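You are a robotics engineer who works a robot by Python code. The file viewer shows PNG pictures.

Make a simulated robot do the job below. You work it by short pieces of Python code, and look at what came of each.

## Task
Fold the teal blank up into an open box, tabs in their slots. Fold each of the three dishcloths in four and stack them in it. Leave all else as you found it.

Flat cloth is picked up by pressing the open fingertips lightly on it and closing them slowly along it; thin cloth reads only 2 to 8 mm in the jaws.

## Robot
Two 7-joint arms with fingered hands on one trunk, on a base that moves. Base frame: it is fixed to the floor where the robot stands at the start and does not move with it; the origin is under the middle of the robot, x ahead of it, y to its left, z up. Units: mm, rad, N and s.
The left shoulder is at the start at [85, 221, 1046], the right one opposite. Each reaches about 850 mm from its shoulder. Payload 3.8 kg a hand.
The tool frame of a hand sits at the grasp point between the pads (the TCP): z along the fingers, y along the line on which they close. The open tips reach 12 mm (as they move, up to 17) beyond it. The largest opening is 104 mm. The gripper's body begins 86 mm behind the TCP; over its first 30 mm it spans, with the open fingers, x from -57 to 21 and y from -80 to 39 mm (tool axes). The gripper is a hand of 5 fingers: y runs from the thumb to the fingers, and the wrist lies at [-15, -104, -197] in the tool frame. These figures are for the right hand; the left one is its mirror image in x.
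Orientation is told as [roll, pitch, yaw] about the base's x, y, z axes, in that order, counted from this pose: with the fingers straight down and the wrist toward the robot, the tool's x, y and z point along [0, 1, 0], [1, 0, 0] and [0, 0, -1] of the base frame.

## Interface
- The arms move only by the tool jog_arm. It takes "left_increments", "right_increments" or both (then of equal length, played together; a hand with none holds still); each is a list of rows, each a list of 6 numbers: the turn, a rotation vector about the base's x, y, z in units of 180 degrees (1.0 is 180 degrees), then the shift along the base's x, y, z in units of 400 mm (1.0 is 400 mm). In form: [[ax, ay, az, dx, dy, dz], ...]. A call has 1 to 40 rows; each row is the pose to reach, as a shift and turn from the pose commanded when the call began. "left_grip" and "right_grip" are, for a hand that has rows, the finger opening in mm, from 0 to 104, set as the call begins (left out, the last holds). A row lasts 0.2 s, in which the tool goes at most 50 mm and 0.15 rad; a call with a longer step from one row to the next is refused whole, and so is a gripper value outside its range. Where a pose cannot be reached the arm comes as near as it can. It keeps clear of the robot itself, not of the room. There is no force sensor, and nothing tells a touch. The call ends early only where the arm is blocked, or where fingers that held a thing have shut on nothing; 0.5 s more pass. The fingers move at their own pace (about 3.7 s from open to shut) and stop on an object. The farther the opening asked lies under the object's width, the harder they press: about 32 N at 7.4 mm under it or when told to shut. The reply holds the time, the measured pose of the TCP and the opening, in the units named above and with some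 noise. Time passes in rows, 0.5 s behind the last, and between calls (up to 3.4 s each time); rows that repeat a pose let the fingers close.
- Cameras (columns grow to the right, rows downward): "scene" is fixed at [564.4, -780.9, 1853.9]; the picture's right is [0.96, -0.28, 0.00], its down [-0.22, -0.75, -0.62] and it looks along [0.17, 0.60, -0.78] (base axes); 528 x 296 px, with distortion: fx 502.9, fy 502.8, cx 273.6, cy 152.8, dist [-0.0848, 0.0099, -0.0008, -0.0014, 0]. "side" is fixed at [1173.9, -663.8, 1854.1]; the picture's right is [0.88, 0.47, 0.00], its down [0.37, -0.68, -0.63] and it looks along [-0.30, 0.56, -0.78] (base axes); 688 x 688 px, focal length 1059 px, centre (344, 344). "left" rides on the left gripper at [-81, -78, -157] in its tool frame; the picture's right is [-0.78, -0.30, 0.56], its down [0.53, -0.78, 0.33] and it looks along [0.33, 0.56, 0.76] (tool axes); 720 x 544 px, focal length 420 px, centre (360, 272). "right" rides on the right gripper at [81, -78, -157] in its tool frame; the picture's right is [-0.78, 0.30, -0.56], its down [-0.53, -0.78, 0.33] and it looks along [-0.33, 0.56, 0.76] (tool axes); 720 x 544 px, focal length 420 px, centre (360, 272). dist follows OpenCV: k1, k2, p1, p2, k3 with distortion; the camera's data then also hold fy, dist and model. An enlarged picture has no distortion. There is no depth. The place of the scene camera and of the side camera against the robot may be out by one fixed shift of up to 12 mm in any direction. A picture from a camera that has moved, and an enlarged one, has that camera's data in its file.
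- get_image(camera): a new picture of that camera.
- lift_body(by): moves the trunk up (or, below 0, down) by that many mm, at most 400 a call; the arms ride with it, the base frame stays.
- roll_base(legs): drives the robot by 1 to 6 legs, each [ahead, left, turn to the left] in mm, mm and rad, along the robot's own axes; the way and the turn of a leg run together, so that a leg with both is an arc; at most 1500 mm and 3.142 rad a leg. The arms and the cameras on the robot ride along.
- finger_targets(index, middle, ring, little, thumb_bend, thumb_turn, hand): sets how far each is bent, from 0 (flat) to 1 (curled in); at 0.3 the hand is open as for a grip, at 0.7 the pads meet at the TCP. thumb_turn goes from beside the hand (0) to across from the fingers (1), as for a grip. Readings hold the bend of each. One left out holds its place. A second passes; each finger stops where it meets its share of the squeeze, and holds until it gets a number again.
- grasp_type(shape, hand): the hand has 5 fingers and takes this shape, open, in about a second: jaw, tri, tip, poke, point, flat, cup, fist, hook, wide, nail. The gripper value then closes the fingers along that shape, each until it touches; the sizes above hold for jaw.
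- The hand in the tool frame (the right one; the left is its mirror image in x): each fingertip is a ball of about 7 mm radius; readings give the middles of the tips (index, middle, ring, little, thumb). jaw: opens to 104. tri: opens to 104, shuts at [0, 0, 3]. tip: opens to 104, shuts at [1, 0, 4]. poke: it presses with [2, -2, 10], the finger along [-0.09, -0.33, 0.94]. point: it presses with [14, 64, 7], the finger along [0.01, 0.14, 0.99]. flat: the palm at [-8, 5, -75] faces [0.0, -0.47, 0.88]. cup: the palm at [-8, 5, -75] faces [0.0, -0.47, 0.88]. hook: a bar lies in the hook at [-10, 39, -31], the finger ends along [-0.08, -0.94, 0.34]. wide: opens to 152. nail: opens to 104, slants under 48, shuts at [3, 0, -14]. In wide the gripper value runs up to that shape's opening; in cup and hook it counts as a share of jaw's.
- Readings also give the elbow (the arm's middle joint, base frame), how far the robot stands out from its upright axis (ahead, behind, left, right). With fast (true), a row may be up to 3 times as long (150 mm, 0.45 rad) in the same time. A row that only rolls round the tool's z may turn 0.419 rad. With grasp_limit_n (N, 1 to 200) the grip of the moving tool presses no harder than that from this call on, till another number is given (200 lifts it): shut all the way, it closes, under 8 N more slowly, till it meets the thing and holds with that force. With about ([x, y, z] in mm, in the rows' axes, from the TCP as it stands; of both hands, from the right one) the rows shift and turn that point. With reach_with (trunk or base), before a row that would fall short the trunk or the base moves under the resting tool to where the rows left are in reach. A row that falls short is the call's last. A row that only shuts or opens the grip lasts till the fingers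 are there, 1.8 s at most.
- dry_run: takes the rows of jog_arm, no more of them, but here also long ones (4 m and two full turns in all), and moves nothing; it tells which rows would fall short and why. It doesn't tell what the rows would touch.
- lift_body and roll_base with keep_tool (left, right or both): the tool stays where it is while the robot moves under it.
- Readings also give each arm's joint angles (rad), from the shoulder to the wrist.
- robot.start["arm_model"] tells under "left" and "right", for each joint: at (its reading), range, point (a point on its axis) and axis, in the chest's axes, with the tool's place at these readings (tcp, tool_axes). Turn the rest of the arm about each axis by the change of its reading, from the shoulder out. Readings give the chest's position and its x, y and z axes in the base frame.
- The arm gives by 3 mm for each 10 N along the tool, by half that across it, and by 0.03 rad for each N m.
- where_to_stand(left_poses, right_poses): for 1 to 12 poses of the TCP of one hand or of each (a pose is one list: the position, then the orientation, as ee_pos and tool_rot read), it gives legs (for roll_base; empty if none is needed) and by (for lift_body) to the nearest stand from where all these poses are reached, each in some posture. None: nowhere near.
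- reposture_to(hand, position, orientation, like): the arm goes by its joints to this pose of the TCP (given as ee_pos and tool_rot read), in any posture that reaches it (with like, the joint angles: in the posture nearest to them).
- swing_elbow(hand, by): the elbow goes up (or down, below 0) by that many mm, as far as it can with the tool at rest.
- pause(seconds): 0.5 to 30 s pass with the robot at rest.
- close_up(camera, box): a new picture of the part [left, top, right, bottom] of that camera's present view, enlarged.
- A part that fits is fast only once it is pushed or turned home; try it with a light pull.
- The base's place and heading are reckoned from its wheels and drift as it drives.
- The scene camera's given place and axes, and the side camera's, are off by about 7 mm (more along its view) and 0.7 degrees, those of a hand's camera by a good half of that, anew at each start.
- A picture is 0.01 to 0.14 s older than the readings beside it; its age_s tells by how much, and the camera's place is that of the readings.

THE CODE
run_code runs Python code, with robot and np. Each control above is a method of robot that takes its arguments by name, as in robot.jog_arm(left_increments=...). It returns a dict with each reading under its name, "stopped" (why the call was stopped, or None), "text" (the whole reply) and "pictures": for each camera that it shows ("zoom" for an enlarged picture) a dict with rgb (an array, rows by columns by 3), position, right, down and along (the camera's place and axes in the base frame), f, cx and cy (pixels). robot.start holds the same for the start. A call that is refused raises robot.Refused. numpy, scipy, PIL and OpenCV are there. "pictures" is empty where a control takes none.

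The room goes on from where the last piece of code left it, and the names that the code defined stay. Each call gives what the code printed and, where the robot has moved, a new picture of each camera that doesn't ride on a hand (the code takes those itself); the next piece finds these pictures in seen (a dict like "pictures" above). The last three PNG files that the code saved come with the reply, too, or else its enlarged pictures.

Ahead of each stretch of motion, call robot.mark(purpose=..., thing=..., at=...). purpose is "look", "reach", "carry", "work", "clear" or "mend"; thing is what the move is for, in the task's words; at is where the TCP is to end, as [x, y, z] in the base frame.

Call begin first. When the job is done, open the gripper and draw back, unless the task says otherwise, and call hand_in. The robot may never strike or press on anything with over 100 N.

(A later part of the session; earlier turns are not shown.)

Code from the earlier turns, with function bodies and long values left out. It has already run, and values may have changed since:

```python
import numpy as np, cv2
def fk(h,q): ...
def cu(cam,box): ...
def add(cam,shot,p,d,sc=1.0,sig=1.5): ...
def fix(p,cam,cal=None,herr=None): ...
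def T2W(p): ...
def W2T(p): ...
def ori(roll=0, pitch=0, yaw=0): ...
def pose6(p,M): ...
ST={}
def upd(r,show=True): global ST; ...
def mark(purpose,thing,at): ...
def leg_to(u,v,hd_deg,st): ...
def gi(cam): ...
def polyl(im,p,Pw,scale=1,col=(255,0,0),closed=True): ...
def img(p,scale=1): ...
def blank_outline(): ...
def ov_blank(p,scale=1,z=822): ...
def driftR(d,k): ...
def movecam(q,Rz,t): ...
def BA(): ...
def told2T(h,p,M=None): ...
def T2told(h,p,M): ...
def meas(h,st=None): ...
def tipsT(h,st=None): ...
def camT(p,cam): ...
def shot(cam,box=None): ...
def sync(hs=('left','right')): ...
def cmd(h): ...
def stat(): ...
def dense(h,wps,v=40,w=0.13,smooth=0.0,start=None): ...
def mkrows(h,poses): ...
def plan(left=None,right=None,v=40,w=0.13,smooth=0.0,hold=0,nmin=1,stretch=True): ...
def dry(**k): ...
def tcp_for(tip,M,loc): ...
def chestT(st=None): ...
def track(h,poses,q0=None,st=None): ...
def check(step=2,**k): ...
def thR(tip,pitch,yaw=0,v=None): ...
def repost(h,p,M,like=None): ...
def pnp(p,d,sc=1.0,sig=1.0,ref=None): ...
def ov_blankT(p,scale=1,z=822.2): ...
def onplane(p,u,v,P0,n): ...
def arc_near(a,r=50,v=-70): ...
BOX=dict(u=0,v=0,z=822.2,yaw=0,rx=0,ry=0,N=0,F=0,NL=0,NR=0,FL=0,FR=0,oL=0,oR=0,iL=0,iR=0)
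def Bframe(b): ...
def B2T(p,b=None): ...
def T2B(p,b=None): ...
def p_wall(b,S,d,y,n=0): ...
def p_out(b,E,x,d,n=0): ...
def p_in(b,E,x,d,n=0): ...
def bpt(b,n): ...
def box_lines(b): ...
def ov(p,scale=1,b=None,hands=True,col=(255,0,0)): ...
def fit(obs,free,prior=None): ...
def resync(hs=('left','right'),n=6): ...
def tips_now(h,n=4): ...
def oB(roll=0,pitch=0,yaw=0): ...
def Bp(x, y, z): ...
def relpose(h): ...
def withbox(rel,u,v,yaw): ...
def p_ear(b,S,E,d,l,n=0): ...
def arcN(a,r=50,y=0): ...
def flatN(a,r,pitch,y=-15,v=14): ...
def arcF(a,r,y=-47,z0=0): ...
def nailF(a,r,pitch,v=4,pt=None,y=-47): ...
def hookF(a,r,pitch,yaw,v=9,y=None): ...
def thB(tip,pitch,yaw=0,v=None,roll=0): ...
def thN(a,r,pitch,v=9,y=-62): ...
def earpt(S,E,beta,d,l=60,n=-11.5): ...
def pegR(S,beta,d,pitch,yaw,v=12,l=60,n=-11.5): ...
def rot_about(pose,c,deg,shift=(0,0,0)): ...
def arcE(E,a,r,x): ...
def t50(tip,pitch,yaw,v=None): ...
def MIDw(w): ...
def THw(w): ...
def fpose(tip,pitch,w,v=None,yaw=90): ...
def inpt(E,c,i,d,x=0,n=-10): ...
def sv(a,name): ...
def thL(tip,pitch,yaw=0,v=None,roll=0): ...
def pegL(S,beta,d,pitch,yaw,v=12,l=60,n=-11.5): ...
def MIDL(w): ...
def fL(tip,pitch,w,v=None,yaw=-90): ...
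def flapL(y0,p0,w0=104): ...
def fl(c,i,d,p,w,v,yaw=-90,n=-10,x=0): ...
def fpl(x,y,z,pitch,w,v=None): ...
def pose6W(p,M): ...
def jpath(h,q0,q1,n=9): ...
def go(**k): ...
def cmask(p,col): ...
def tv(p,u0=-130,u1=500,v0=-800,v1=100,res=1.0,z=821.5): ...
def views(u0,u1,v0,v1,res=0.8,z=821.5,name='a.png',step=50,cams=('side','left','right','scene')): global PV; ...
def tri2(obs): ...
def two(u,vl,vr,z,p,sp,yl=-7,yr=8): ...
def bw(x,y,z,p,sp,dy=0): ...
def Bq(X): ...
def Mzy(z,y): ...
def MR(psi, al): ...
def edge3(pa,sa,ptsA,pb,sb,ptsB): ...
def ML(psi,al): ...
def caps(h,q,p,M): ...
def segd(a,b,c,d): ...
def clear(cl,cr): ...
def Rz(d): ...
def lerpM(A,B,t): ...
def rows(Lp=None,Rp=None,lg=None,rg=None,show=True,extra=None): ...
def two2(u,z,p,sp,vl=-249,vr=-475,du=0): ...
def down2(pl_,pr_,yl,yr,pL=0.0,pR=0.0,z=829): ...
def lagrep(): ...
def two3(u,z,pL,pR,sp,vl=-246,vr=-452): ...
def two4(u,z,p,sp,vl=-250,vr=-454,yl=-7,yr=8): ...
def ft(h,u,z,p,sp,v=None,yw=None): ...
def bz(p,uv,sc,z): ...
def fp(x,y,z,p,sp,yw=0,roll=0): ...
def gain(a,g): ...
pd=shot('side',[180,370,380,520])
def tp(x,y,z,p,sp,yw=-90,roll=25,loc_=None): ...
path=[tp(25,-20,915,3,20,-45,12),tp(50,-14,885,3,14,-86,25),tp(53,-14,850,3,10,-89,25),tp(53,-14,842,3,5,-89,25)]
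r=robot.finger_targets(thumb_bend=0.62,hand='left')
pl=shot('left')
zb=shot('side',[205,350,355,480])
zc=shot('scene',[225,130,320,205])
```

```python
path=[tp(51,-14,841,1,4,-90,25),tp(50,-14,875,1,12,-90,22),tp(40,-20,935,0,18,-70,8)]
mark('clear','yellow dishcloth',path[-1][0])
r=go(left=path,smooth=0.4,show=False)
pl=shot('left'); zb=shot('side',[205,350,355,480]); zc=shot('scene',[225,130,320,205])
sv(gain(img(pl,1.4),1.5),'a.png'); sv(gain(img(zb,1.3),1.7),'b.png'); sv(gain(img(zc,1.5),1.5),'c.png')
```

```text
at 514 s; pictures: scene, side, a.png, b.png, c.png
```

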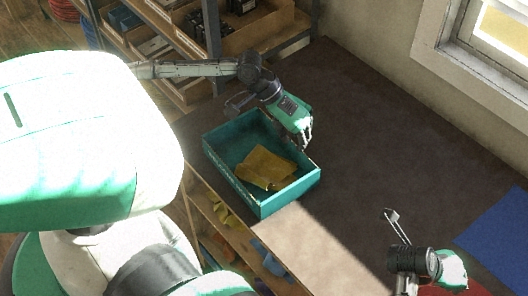

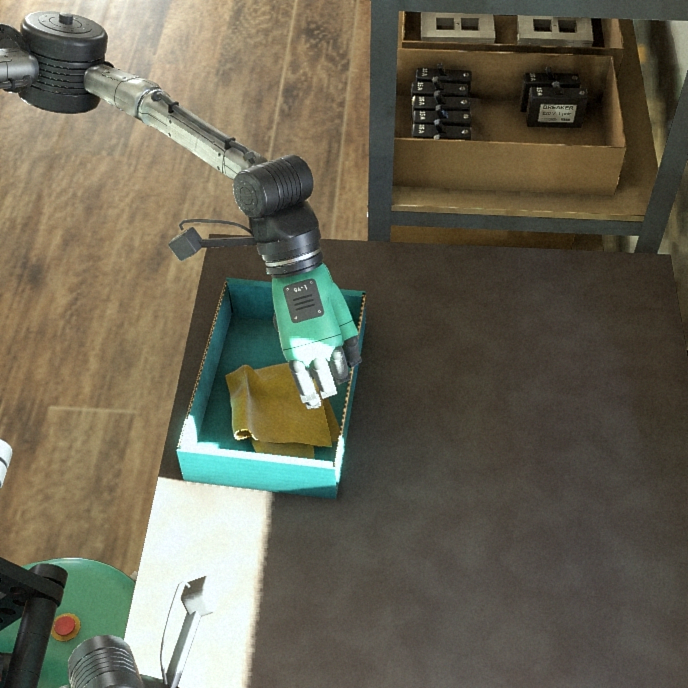

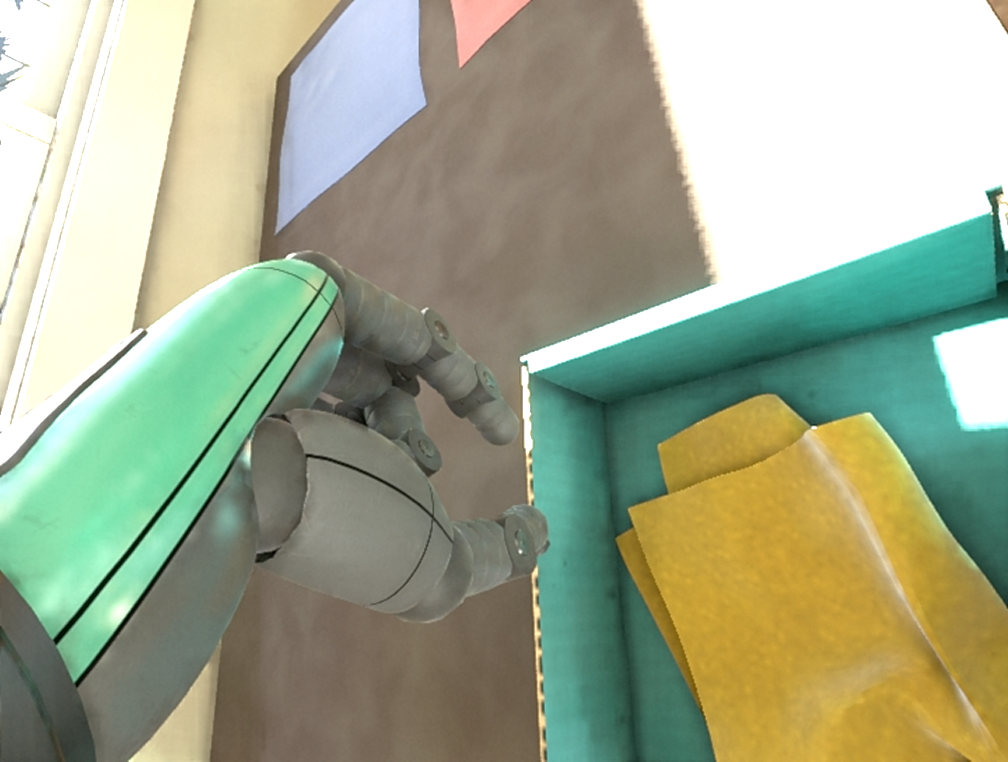

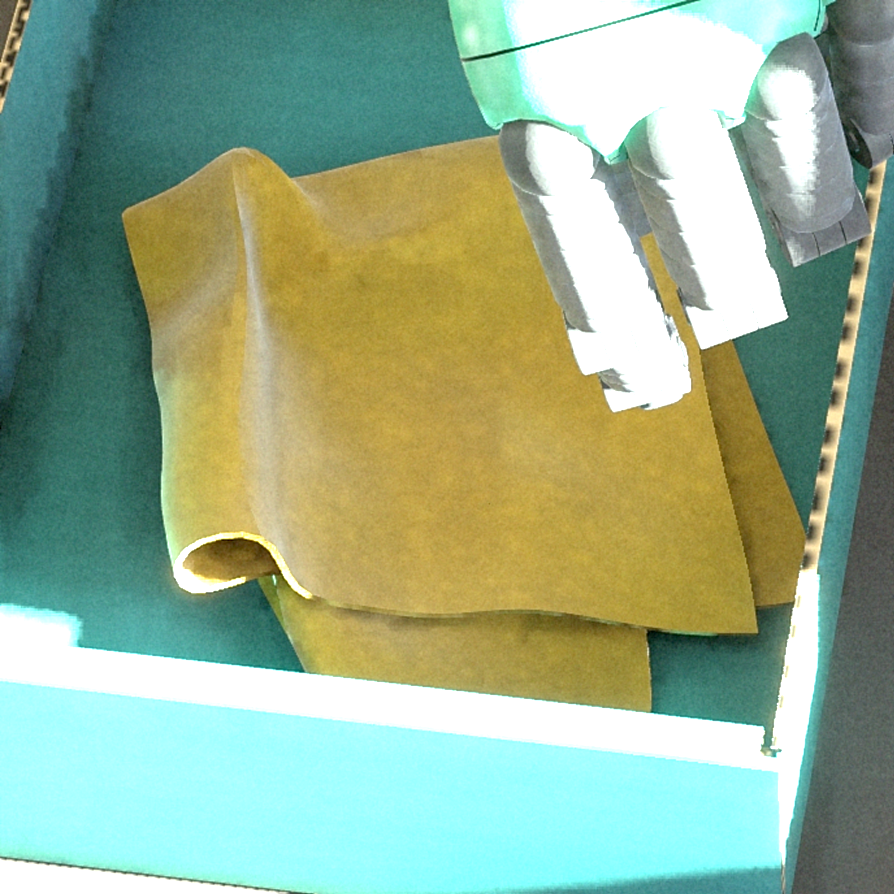

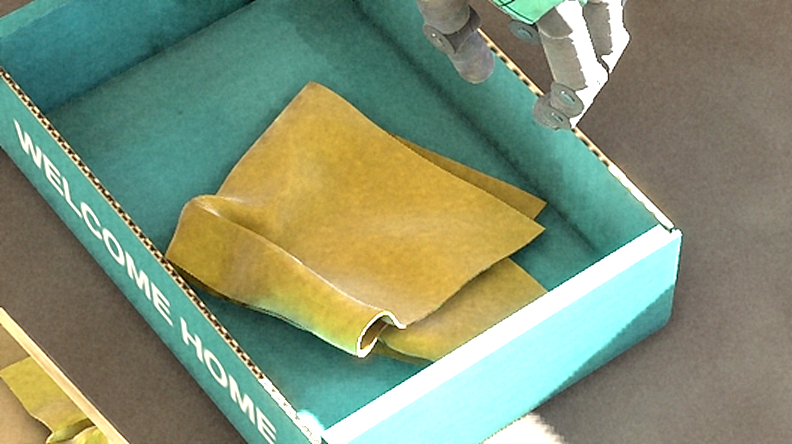

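```python
for n,a in [('A',(628,508)),('B',(616,538)),('C',(658,446))]: print(n,bz(pl,a,1.4,824))
print('A',bz(zb,(757,632),1.3,824),bz(zc,(545,229),1.5,824),'B',bz(zc,(547,203),1.5,824))
ps_=shot('side',[150,260,410,530])
for a in [(205,45),(561,79),(83,478),(484,523)]: print(bz(ps_,a,1,888))
print('old', [bz(pd,a,1,888) for a in []])
sv(img(ps_),'a.png')
```

```text
A [ 68. -56.   2.]
B [ 77. -43.   2.]
C [ 48. -83.   2.]
A [ 68. -53.   2.] [ 70. -53.   2.] B [ 79. -43.   2.]
[-91. 136.  66.]
[ 84. 135.  66.]
[ -92. -118.   66.]
[  81. -119.   66.]
old []
at 514 s; pictures: a.png
```

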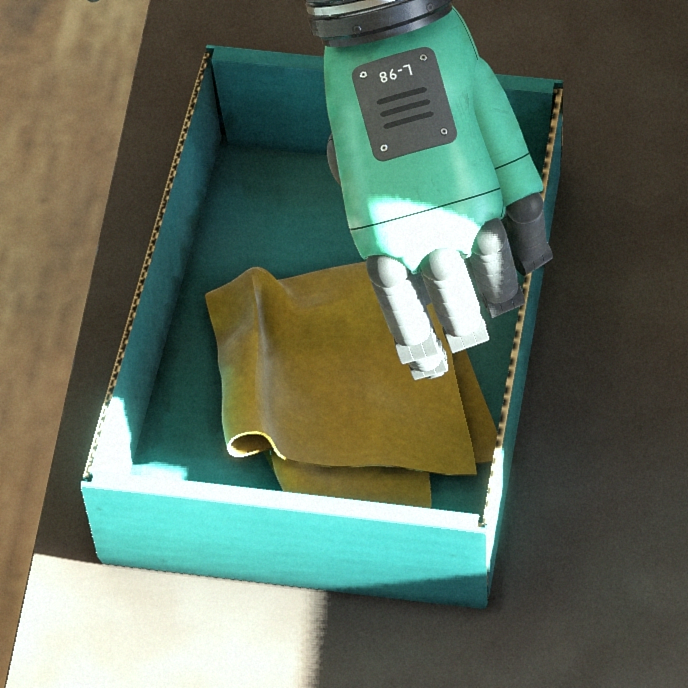

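```python
c_=B2T([-3.5,8.5,0]); BOX['u']=float(c_[0]); BOX['v']=float(c_[1]); BOX['yaw']-=0.3; print(BOX)
for n,a,b in [('tube tip',(177,575),(362,354)),('valley',(308,597),(404,327)),('S turn',(272,575),(388,322))]:
    X,e=tri2([(zb,a,1.3),(zc,b,1.5)]); print(n,T2B(X).round(),e)
X,e=tri2([(zb,(308,597),1.3),(pl,(813,428),1.4)]); print('valley',T2B(X).round(),e)
X,e=tri2([(zb,(190,592),1.3),(pl,(870,413),1.4)]); print('tip',T2B(X).round(),e)
for n,a in [('A',(628,508)),('B',(616,538)),('C',(658,446)),('kink',(775,395)),('c far edge',(668,493))]: print(n,bz(pl,a,1.4,824))
print('roll left',bz(zb,(124,215),1.3,845))
```

```text
{'u': 4.587092051687068, 'v': -33.803783726767165, 'z': 822.2, 'yaw': np.float64(-3.94932980793967), 'rx': 0, 'ry': 0, 'N': np.float64(88.31146488709837), 'F': np.float64(88.15943527043372), 'NL': np.float64(89.76808982994646), 'NR': 90, 'FL': 90, 'FR': 90, 'oL': 90, 'oR': 90, 'iL': 180, 'iR': 180}
tube tip [-37. -81.  29.] [0.4, 0.4]
valley [-13. -77.  22.] [0.2, 0.2]
S turn [-20. -76.  28.] [1.2, 1.2]
valley [-16. -78.  20.] [3.5, 3.5]
tip [-37. -80.  21.] [1.7, 1.7]
A [ 72. -64.   2.]
B [ 80. -51.   2.]
C [ 52. -91.   2.]
kink [  -4. -102.    2.]
c far edge [ 50. -68.   2.]
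roll left [-67.   8.  23.]
at 514 s; pictures: none, as the robot has not moved
```

```python
TH=np.array([0.,-39.5,3.2])
path=[tp(-15,-55,912,1,20,-30,0),tp(-34,-67,880,2,14,-12.5,0),tp(-34,-67,845,2,9,-12.5,0),tp(-34,-67,835,2,5,-12.5,0),tp(-34,-67,829.5,2,3,-12.5,0)]
mark('mend','yellow dishcloth',path[-1][0])
r=go(left=path,lg=64,smooth=0.4,show=False)
lagrep(); print(np.round(ST['left_fingertips'],1)[[0,4]],T2B(tipsT('left')[0]).round(1),T2B(tipsT('left')[4]).round(1),ST['left_bend'])
pl=shot('left'); zb=shot('side',[205,350,355,480]); zc=shot('scene',[225,130,320,205])
sv(gain(img(pl,1.4),1.5),'a.png'); sv(gain(img(zb,1.3),1.7),'b.png'); sv(gain(img(zc,1.5),1.5),'c.png')
```

```text
left lag z 3.7 tool rot [-0.1  0.   0.1] tips z [829.8 881.9 833.9]
right lag z 0.8 tool rot [-0.   0.4  0. ] tips z [901.9 901.1 902.4]
[[ -0.1  39.7   3.9]
 [  0.7 -41.    2.5]] [ 43.  -84.    7.6] [-35.4 -65.7  11.7] [0.45, 0.93, 0.95, 0.96, 0.45, 1.0]
at 518 s; pictures: scene, side, a.png, b.png, c.png
```

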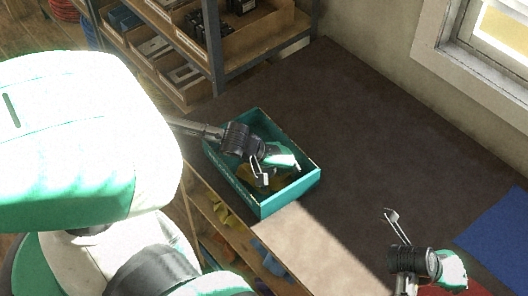

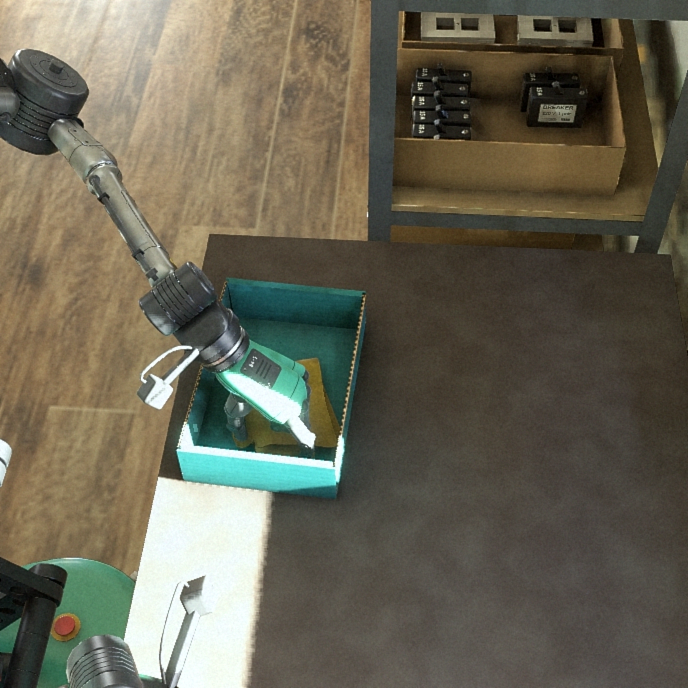

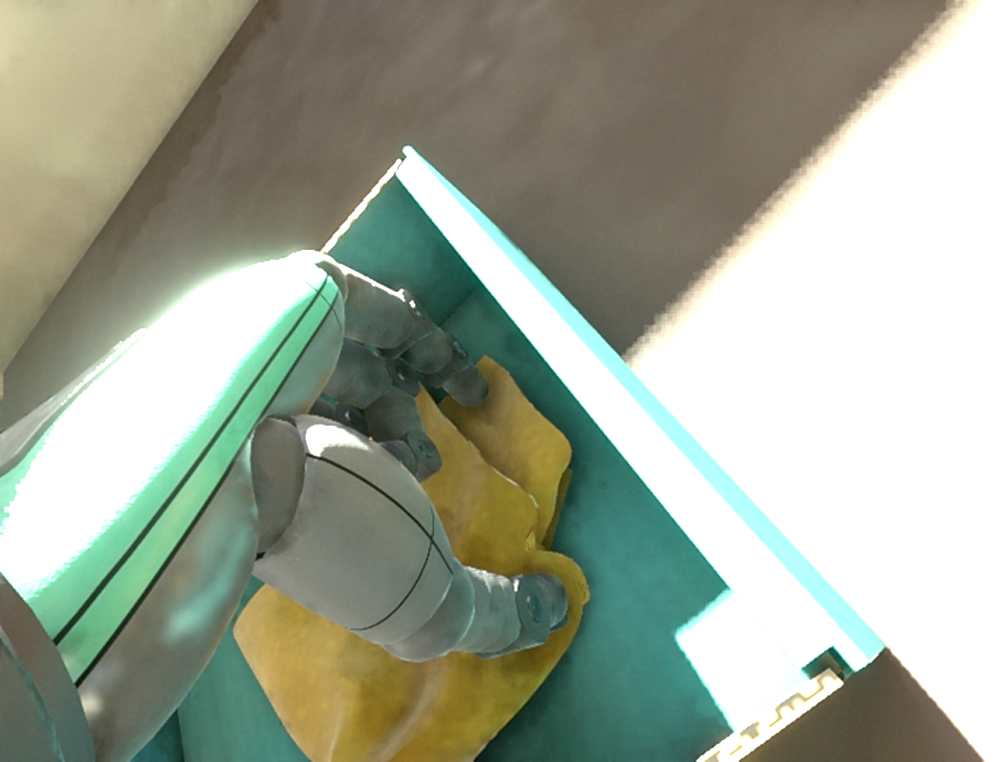

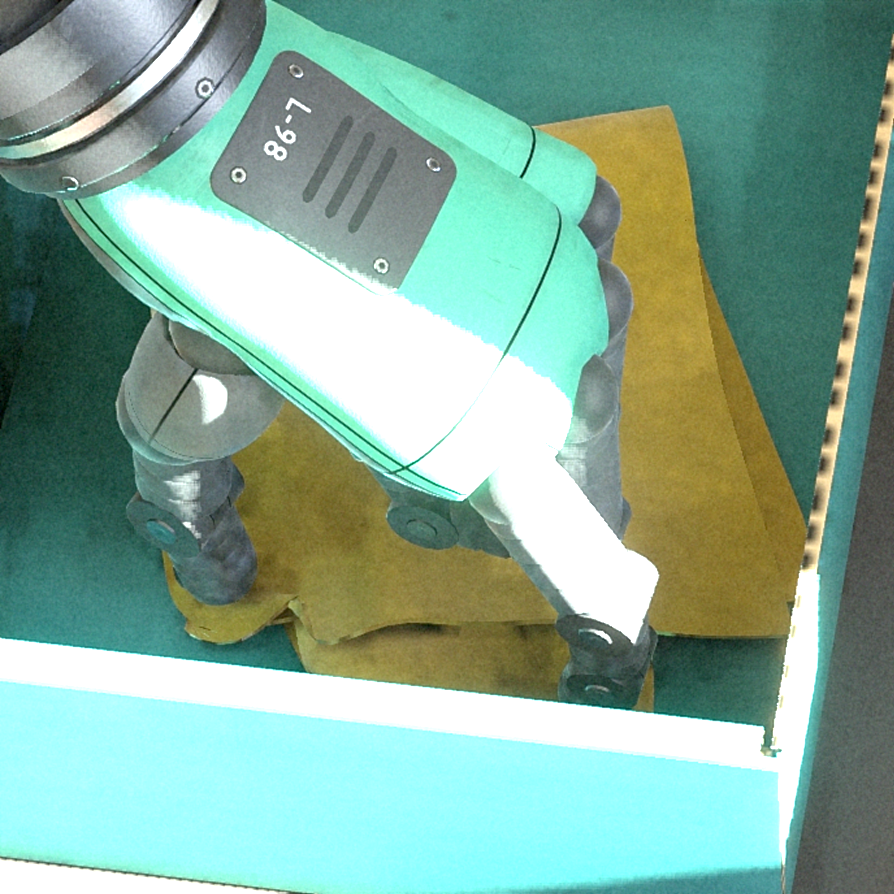

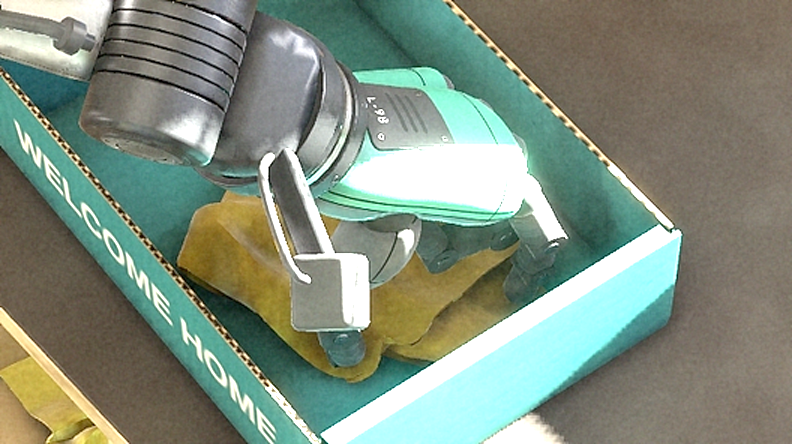

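```python
e_=tp(-37,-66,829.3,2,3,-5,0,loc_=np.array([0,-51.5,2.4]))
r=go(left=[e_],lg=87,nmin=5,show=False)
lagrep(); print(np.round(ST['left_fingertips'],1)[[0,4]],T2B(tipsT('left')[0]).round(1),T2B(tipsT('left')[4]).round(1),ST['left_bend'])
pl=shot('left'); zb=shot('side',[205,350,355,480]); zc=shot('scene',[225,130,320,205])
sv(gain(img(pl,1.4),1.5),'a.png'); sv(gain(img(zb,1.3),1.7),'b.png'); sv(gain(img(zc,1.5),1.5),'c.png')
```

```text
left lag z 3.8 tool rot [-0.6  0.   0.4] tips z [828.1 880.6 831.6]
right lag z 0.6 tool rot [0.1 0.4 0. ] tips z [901.7 900.9 902.3]
[[  0.   54.1   4.3]
 [ -0.2 -48.9   3.3]] [ 68.9 -76.3   5.9] [-33.6 -66.9   9.4] [0.34, 0.93, 0.95, 0.96, 0.37, 0.98]
at 519 s; pictures: scene, side, a.png, b.png, c.png
```

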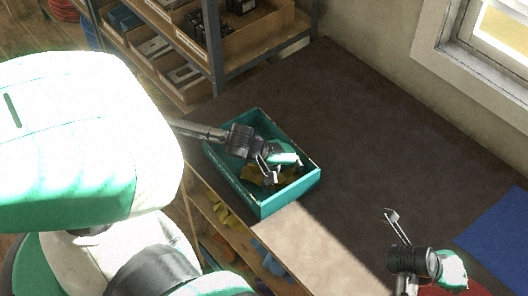

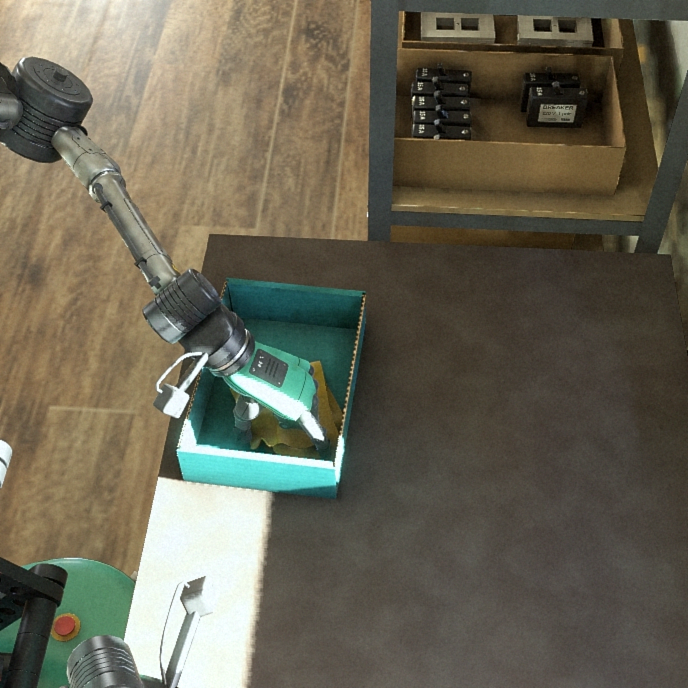

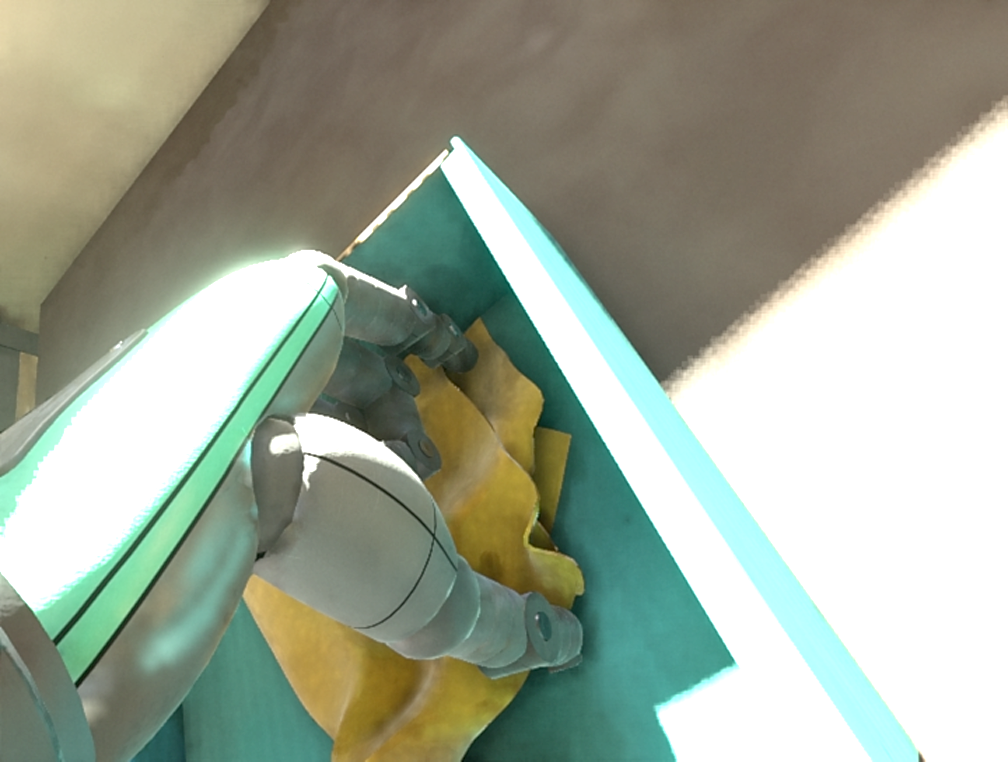

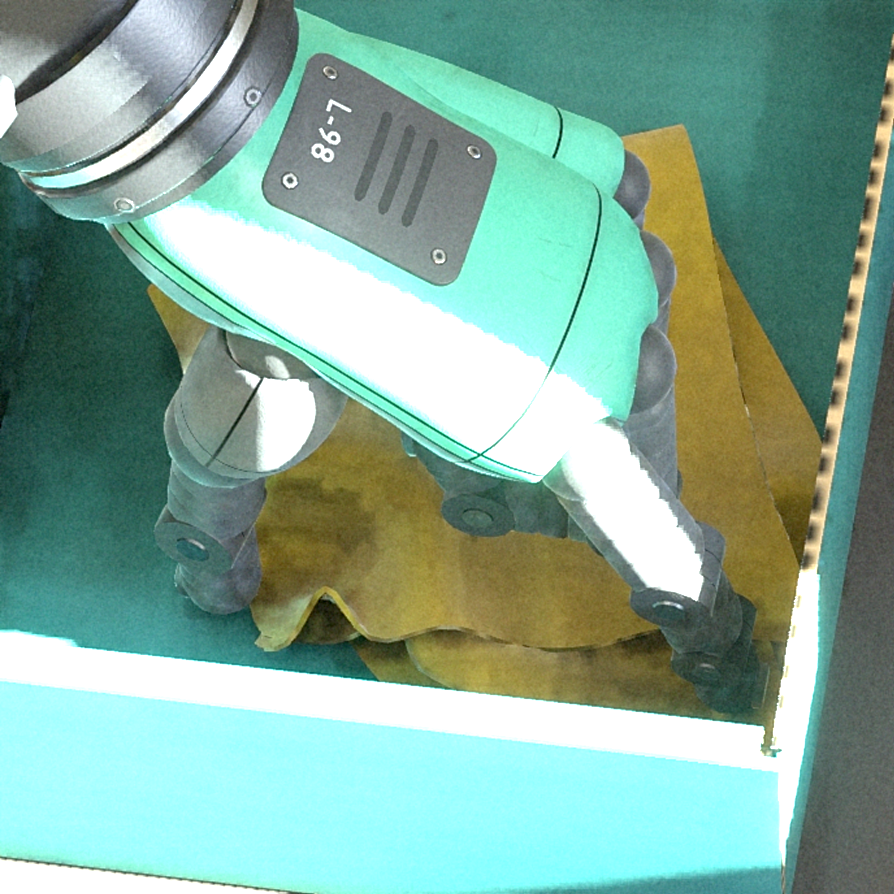

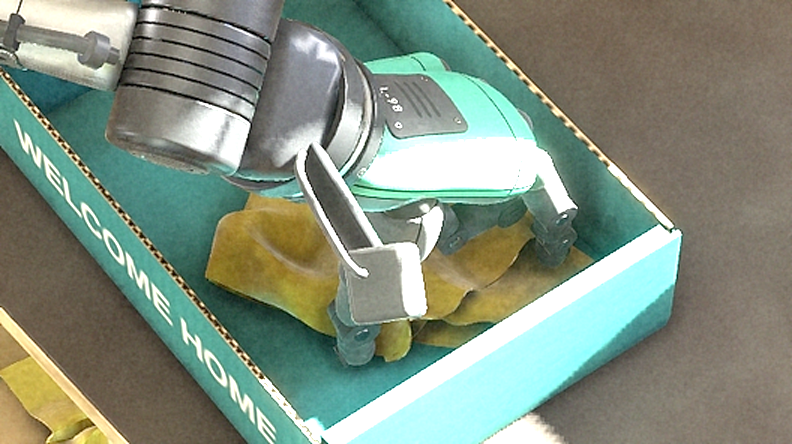

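```python
L_=np.array([0,-51.5,2.4])
path=[tp(-37,-66,842,2,4,-5,0,loc_=L_),tp(-40,-62,880,2,12,-8,0,loc_=L_),tp(-45,-30,940,0,18,-25,0,loc_=L_)]
mark('clear','yellow dishcloth',path[-1][0])
r=go(left=path,smooth=0.4,show=False)
pl=shot('left'); zb=shot('side',[205,350,355,480]); zc=shot('scene',[225,130,320,205])
sv(gain(img(pl,1.4),1.5),'a.png'); sv(gain(img(zb,1.3),1.7),'b.png'); sv(gain(img(zc,1.5),1.5),'c.png')
```

```text
at 522 s; pictures: scene, side, a.png, b.png, c.png
```

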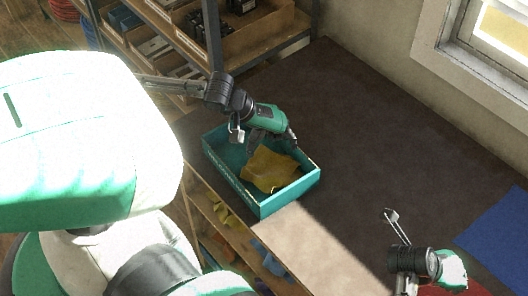

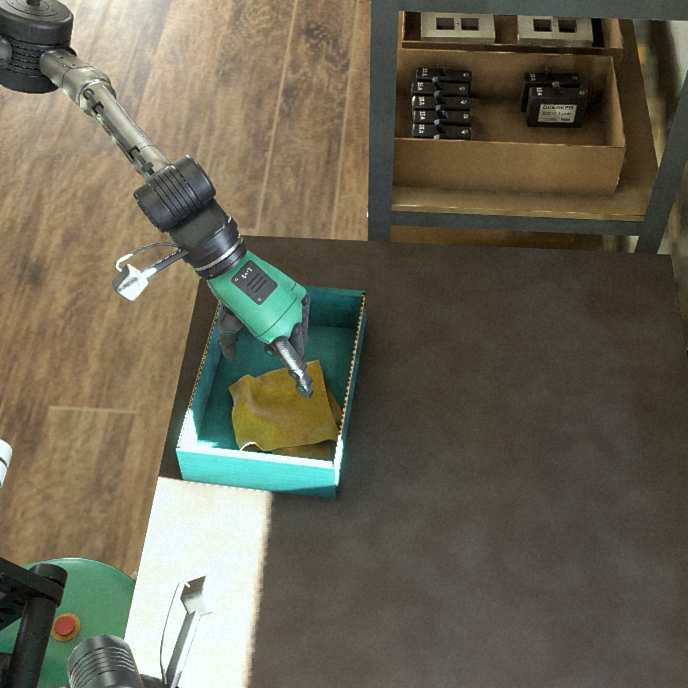

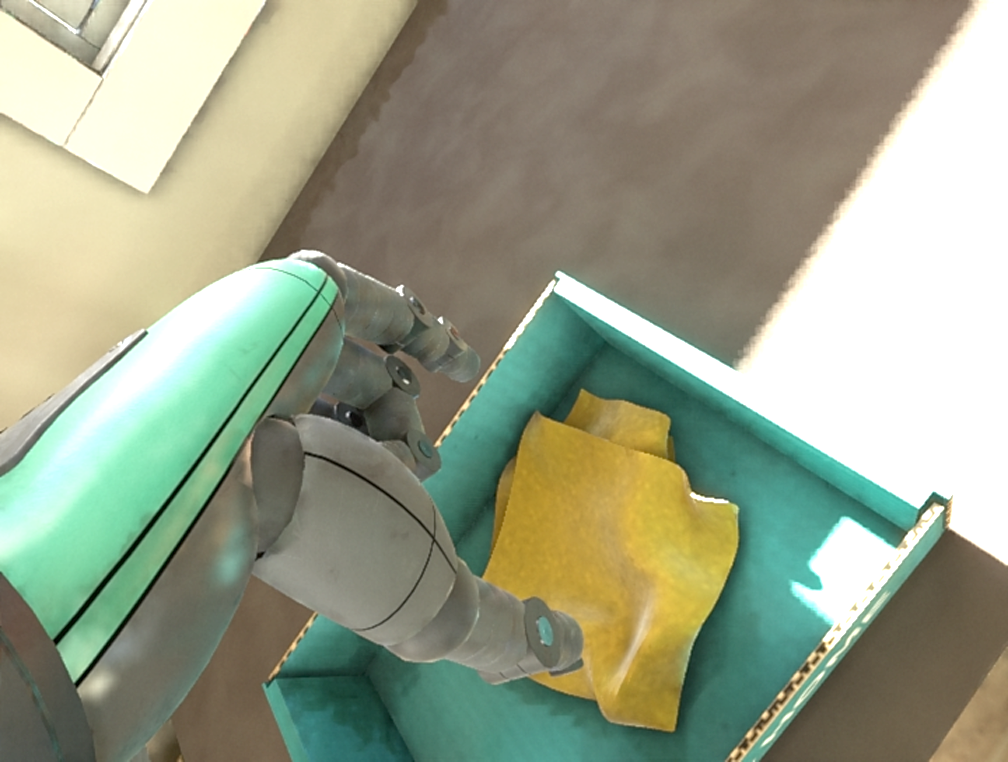

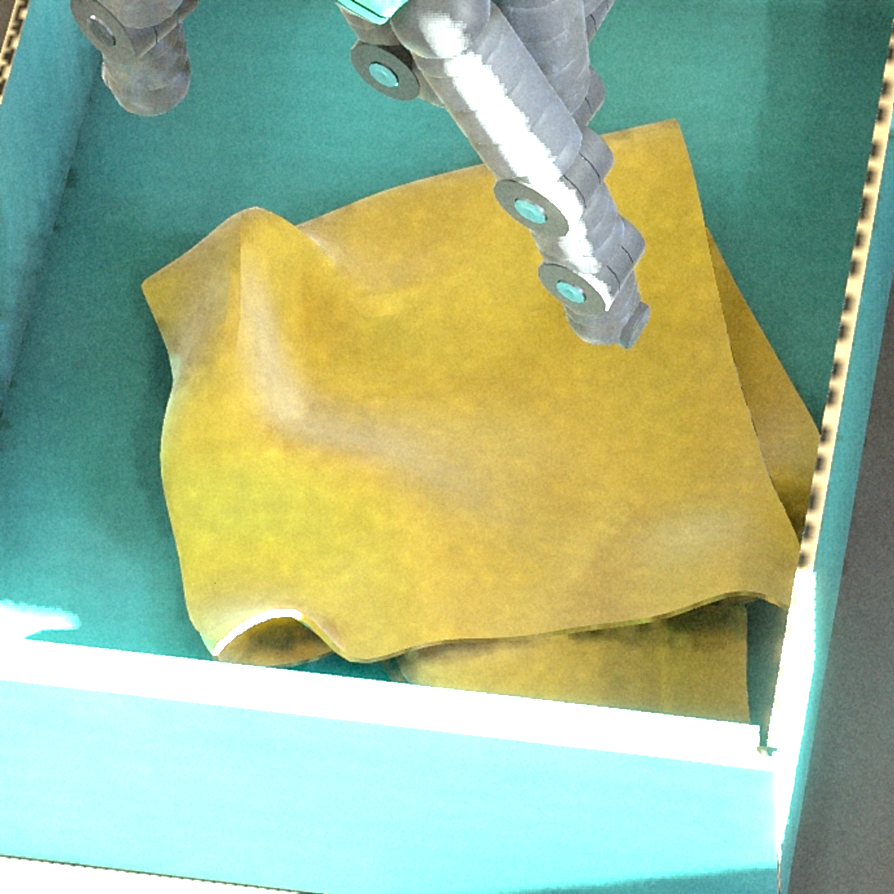

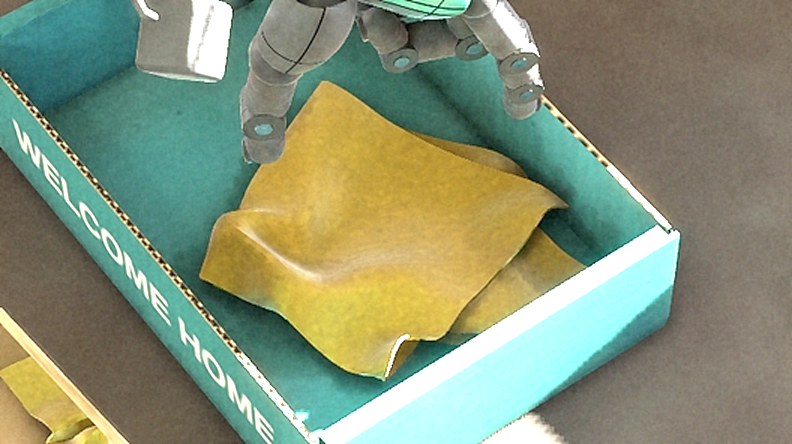

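```python
for n,a,b in [('A',(538,412),(569,208)),('fold end',(738,506),(385,380)),('ridge near',(674,731),(199,276))]:
    X,e=tri2([(pl,a,1.4),(zc,b,1.5)]); print(n,T2B(X).round(),e)
for n,a in [('C',(582,390)),('kink',(670,420)),('lower',(673,440))]: print(n,bz(pl,a,1.4,824))
print('far-left',bz(zb,(678,119),1.3,830))
za=shot('left',[340,265,510,410]); sv(gain(img(za,1.5),1.7),'a.png')
zd=shot('scene',[268,150,302,185]); sv(gain(img(zd,1.5),1.7),'b.png')
ze=shot('side',[300,395,350,465]); sv(gain(img(ze,1.2),1.7),'c.png')
```

```text
A [ 81. -67.  14.] [1.1, 1.1]
fold end [-32. -89.  14.] [0.1, 0.1]
ridge near [-65.  -4.  19.] [0.0, 0.0]
C [ 74. -91.   2.]
kink [  21. -104.    2.]
lower [ 14. -97.   2.]
far-left [38. 58.  8.]
at 522 s; pictures: a.png, b.png, c.png
```

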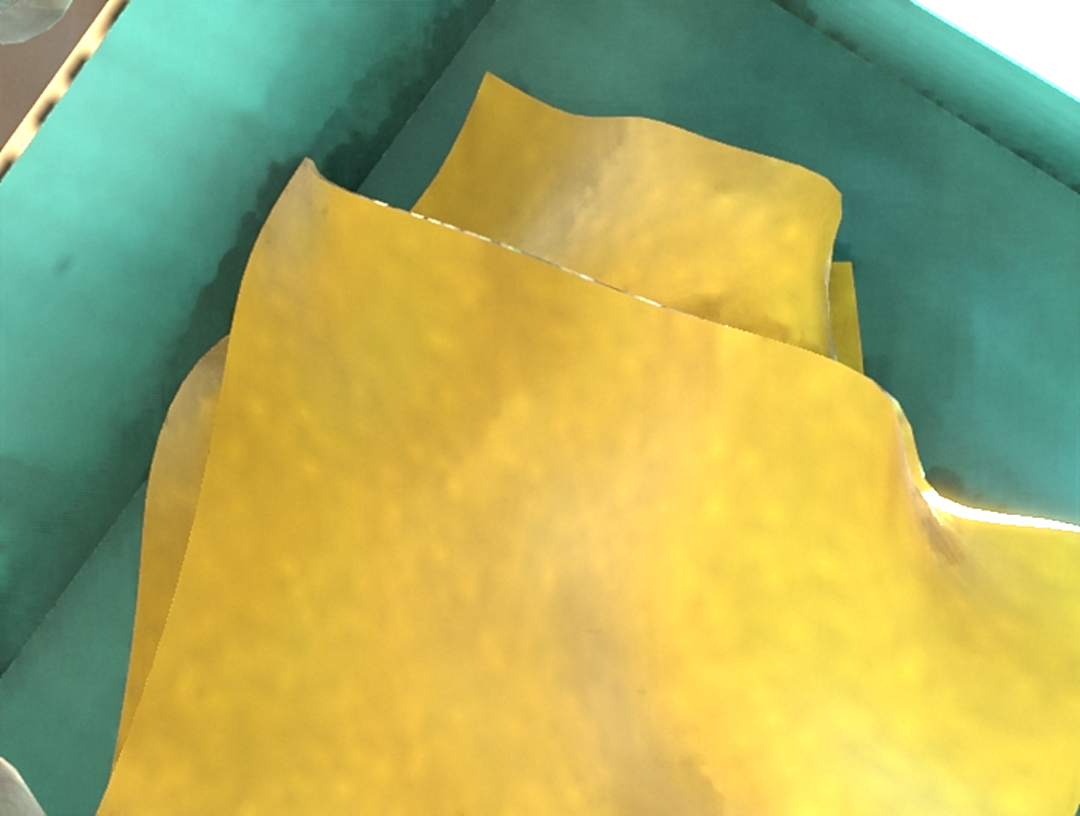

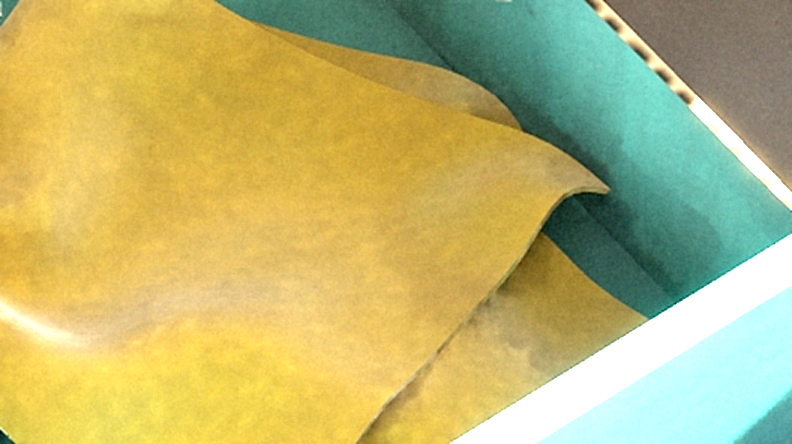

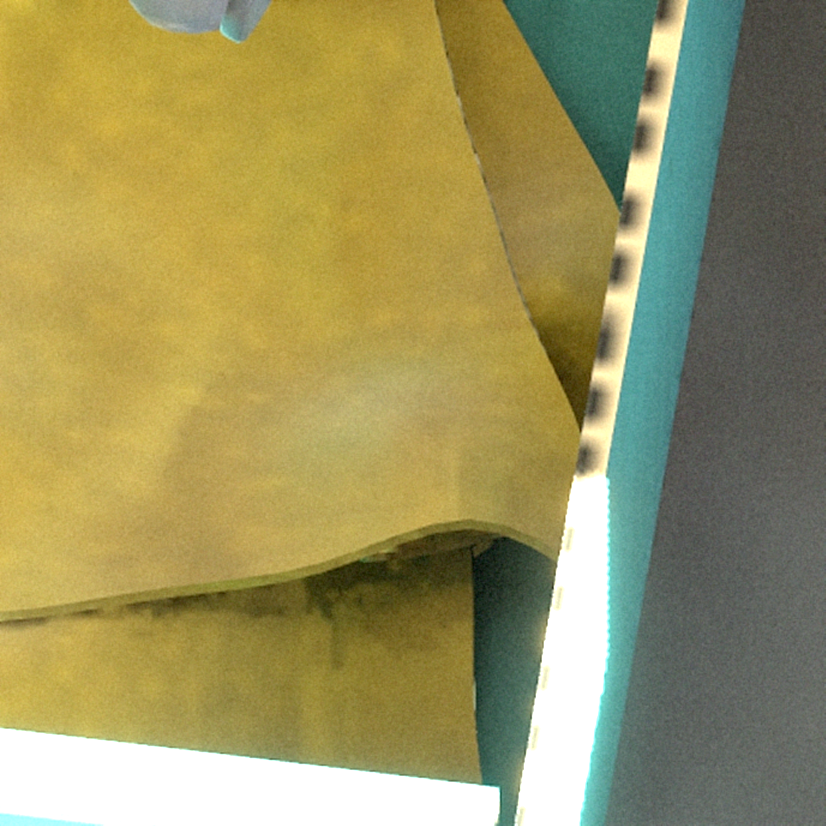

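```python
for n,a,b in [('fold end',(218,657),(385,380)),('arch',(283,611),(405,337)),('valley',(352,660),(437,340))]:
    X,e=tri2([(zb,a,1.3),(zc,b,1.5)]); print(n,T2B(X).round(),e)
print([bz(zb,a,1.3,840) for a in [(185,600),(163,470),(170,370)]])
def bp(x,y,z,roll,p,yw,sp):
    q=B2T(np.array([x,y,0.])); return (np.array([q[0],q[1],z]),ori(roll,p,BOX['yaw']+yw),sp)
for yw in (20,35):
    path=[bp(0,-250,960,-5,0,0,30),bp(-20,-100,950,-20,0,yw,25),bp(-22,-78,900,-25,0,yw,14),bp(-22,-78,836,-25,0,yw,10)]
    check(step=6,right=path,smooth=0.6)
    p,M,_=path[-1]
    for n,l in [('little pip',(-52,10,-45)),('ring pip',(-34,20,-38)),('side',(-57,0,-86)),('idx pip',(0,45,-45)),('cam',(81,-78,-157)),('thumb ip',(0,-45,-35)),('thumb base',(21,-80,-86))]: print(n,T2B(p+M@np.array(l)).round())
stat()
```

```text
fold end [-30. -87.  10.] [0.5, 0.5]
arch [-17. -83.  24.] [0.1, 0.1]
valley [ -3. -87.  15.] [0.1, 0.1]
[array([-37., -79.,  18.]), array([-48., -49.,  18.]), array([-51., -25.,  18.])]
right
  0 [  38. -497.  911.] [0.33, 0.82, -0.47, 2.04, 0.34, -1.45, 0.96] err 0.0 elb [-331. -662. 1050.] d 376
  6 [  -2. -327.  950.] [0.57, 0.48, -0.81, 2.13, 0.15, -1.78, 0.97] err 0.0 elb [-265. -574. 1021.] d 354
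  12 [ -20. -173.  953.] [0.83, 0.1, -1.18, 1.82, 0.08, -1.86, 0.88] err 0.0 elb [-201. -458. 1044.] d 429
  18 [ -23. -110.  896.] [0.87, -0.12, -1.37, 1.47, 0.02, -1.75, 0.89] err 0.0 elb [-202. -395. 1053.] d 501
  24 [ -23. -110.  836.] [0.82, -0.12, -1.44, 1.34, -0.02, -1.62, 0.96] err 0.0 elb [-215. -393. 1041.] d 523
little pip [  -3. -101.   77.]
ring pip [  2. -85.  63.]
side [-17. -92. 116.]
idx pip [ 14. -45.  55.]
cam [-143.   27.  122.]
thumb ip [-69. -79.  46.]
thumb base [-116.  -53.   83.]
right
  0 [  38. -497.  911.] [0.33, 0.82, -0.47, 2.04, 0.34, -1.45, 0.96] err 0.0 elb [-331. -662. 1050.] d 376
  6 [  -2. -327.  950.] [0.57, 0.48, -0.81, 2.13, 0.15, -1.78, 0.97] err 0.0 elb [-265. -574. 1021.] d 354
  12 [ -20. -173.  953.] [0.82, 0.17, -1.18, 1.89, 0.13, -1.74, 0.75] err 0.0 elb [-204. -480. 1042.] d 412
  18 [ -23. -110.  896.] [0.85, -0.0, -1.37, 1.61, 0.04, -1.61, 0.69] err 0.0 elb [-203. -427. 1044.] d 473
  24 [ -23. -110.  836.] [0.79, -0.01, -1.43, 1.49, -0.02, -1.47, 0.76] err 0.0 elb [-216. -426. 1031.] d 497
little pip [  2. -95.  77.]
ring pip [  3. -79.  63.]
side [-13. -91. 116.]
idx pip [  4. -37.  55.]
cam [-166.   -8.  122.]
thumb ip [-67. -92.  46.]
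thumb base [-119.  -79.   83.]
left T [  2.2 -85.5 943.6] [ -0.1  -0.1 -28.8] lag [-0.5  0.   1.2] [-0.2 -0.   0.2] w 85.5 tip [0.36, 0.93, 0.95, 0.96, 0.37, 0.98] q [0.79, 1.06, -0.99, 2.14, 0.86, -1.05, 0.52] elb [-295.  221. 1134.]
right T [  44.8 -524.5  905.6] [  0.4   0.1 -20. ] lag [-0.2  0.5  0.6] [ 0.4 -0.  -0. ] w 40.2 wide [0.54, 0.55, 0.54, 0.54, 0.55, 1.0] q [0.31, 0.86, -0.42, 1.99, 0.39, -1.39, 0.95] elb [-333. -677. 1057.]
t 521.7 base T [-438.7 -242.1] 0.4 chest [-454.  -244.1 1246.1] bow 3.0 [-317.0, 139.0]
at 522 s; pictures: none, as the robot has not moved
```

```python
path=[bp(-20,-72,900,0,0,-5,14),bp(-24,-77,865,0,0,2,10),bp(-24,-77,842,0,0,2,6),bp(-24,-77,834,0,0,2,3)]
mark('mend','yellow dishcloth',path[-1][0])
r=go(left=path,lg=36,smooth=0.4,show=False)
lagrep(); print(np.round(ST['left_fingertips'],1)[[0,4]],T2B(tipsT('left')[0]).round(1),T2B(tipsT('left')[4]).round(1),ST['left_bend'])
pl=shot('left'); zb=shot('side',[205,350,355,480]); zc=shot('scene',[225,130,320,205])
sv(gain(img(pl,1.4),1.5),'a.png'); sv(gain(img(zb,1.3),1.7),'b.png'); sv(gain(img(zc,1.5),1.5),'c.png')
```

```text
left lag z 3.4 tool rot [-0.4 -0.3 -0. ] tips z [833.1 884.1 834.5]
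right lag z 0.6 tool rot [0.1 0.4 0. ] tips z [901.7 900.9 902.3]
[[  0.5  23.9   4.5]
 [  0.1 -26.6   2.7]] [  0.6 -75.4  10.9] [-49.8 -77.5  12.3] [0.56, 0.93, 0.95, 0.96, 0.56, 1.0]
at 525 s; pictures: scene, side, a.png, b.png, c.png
```

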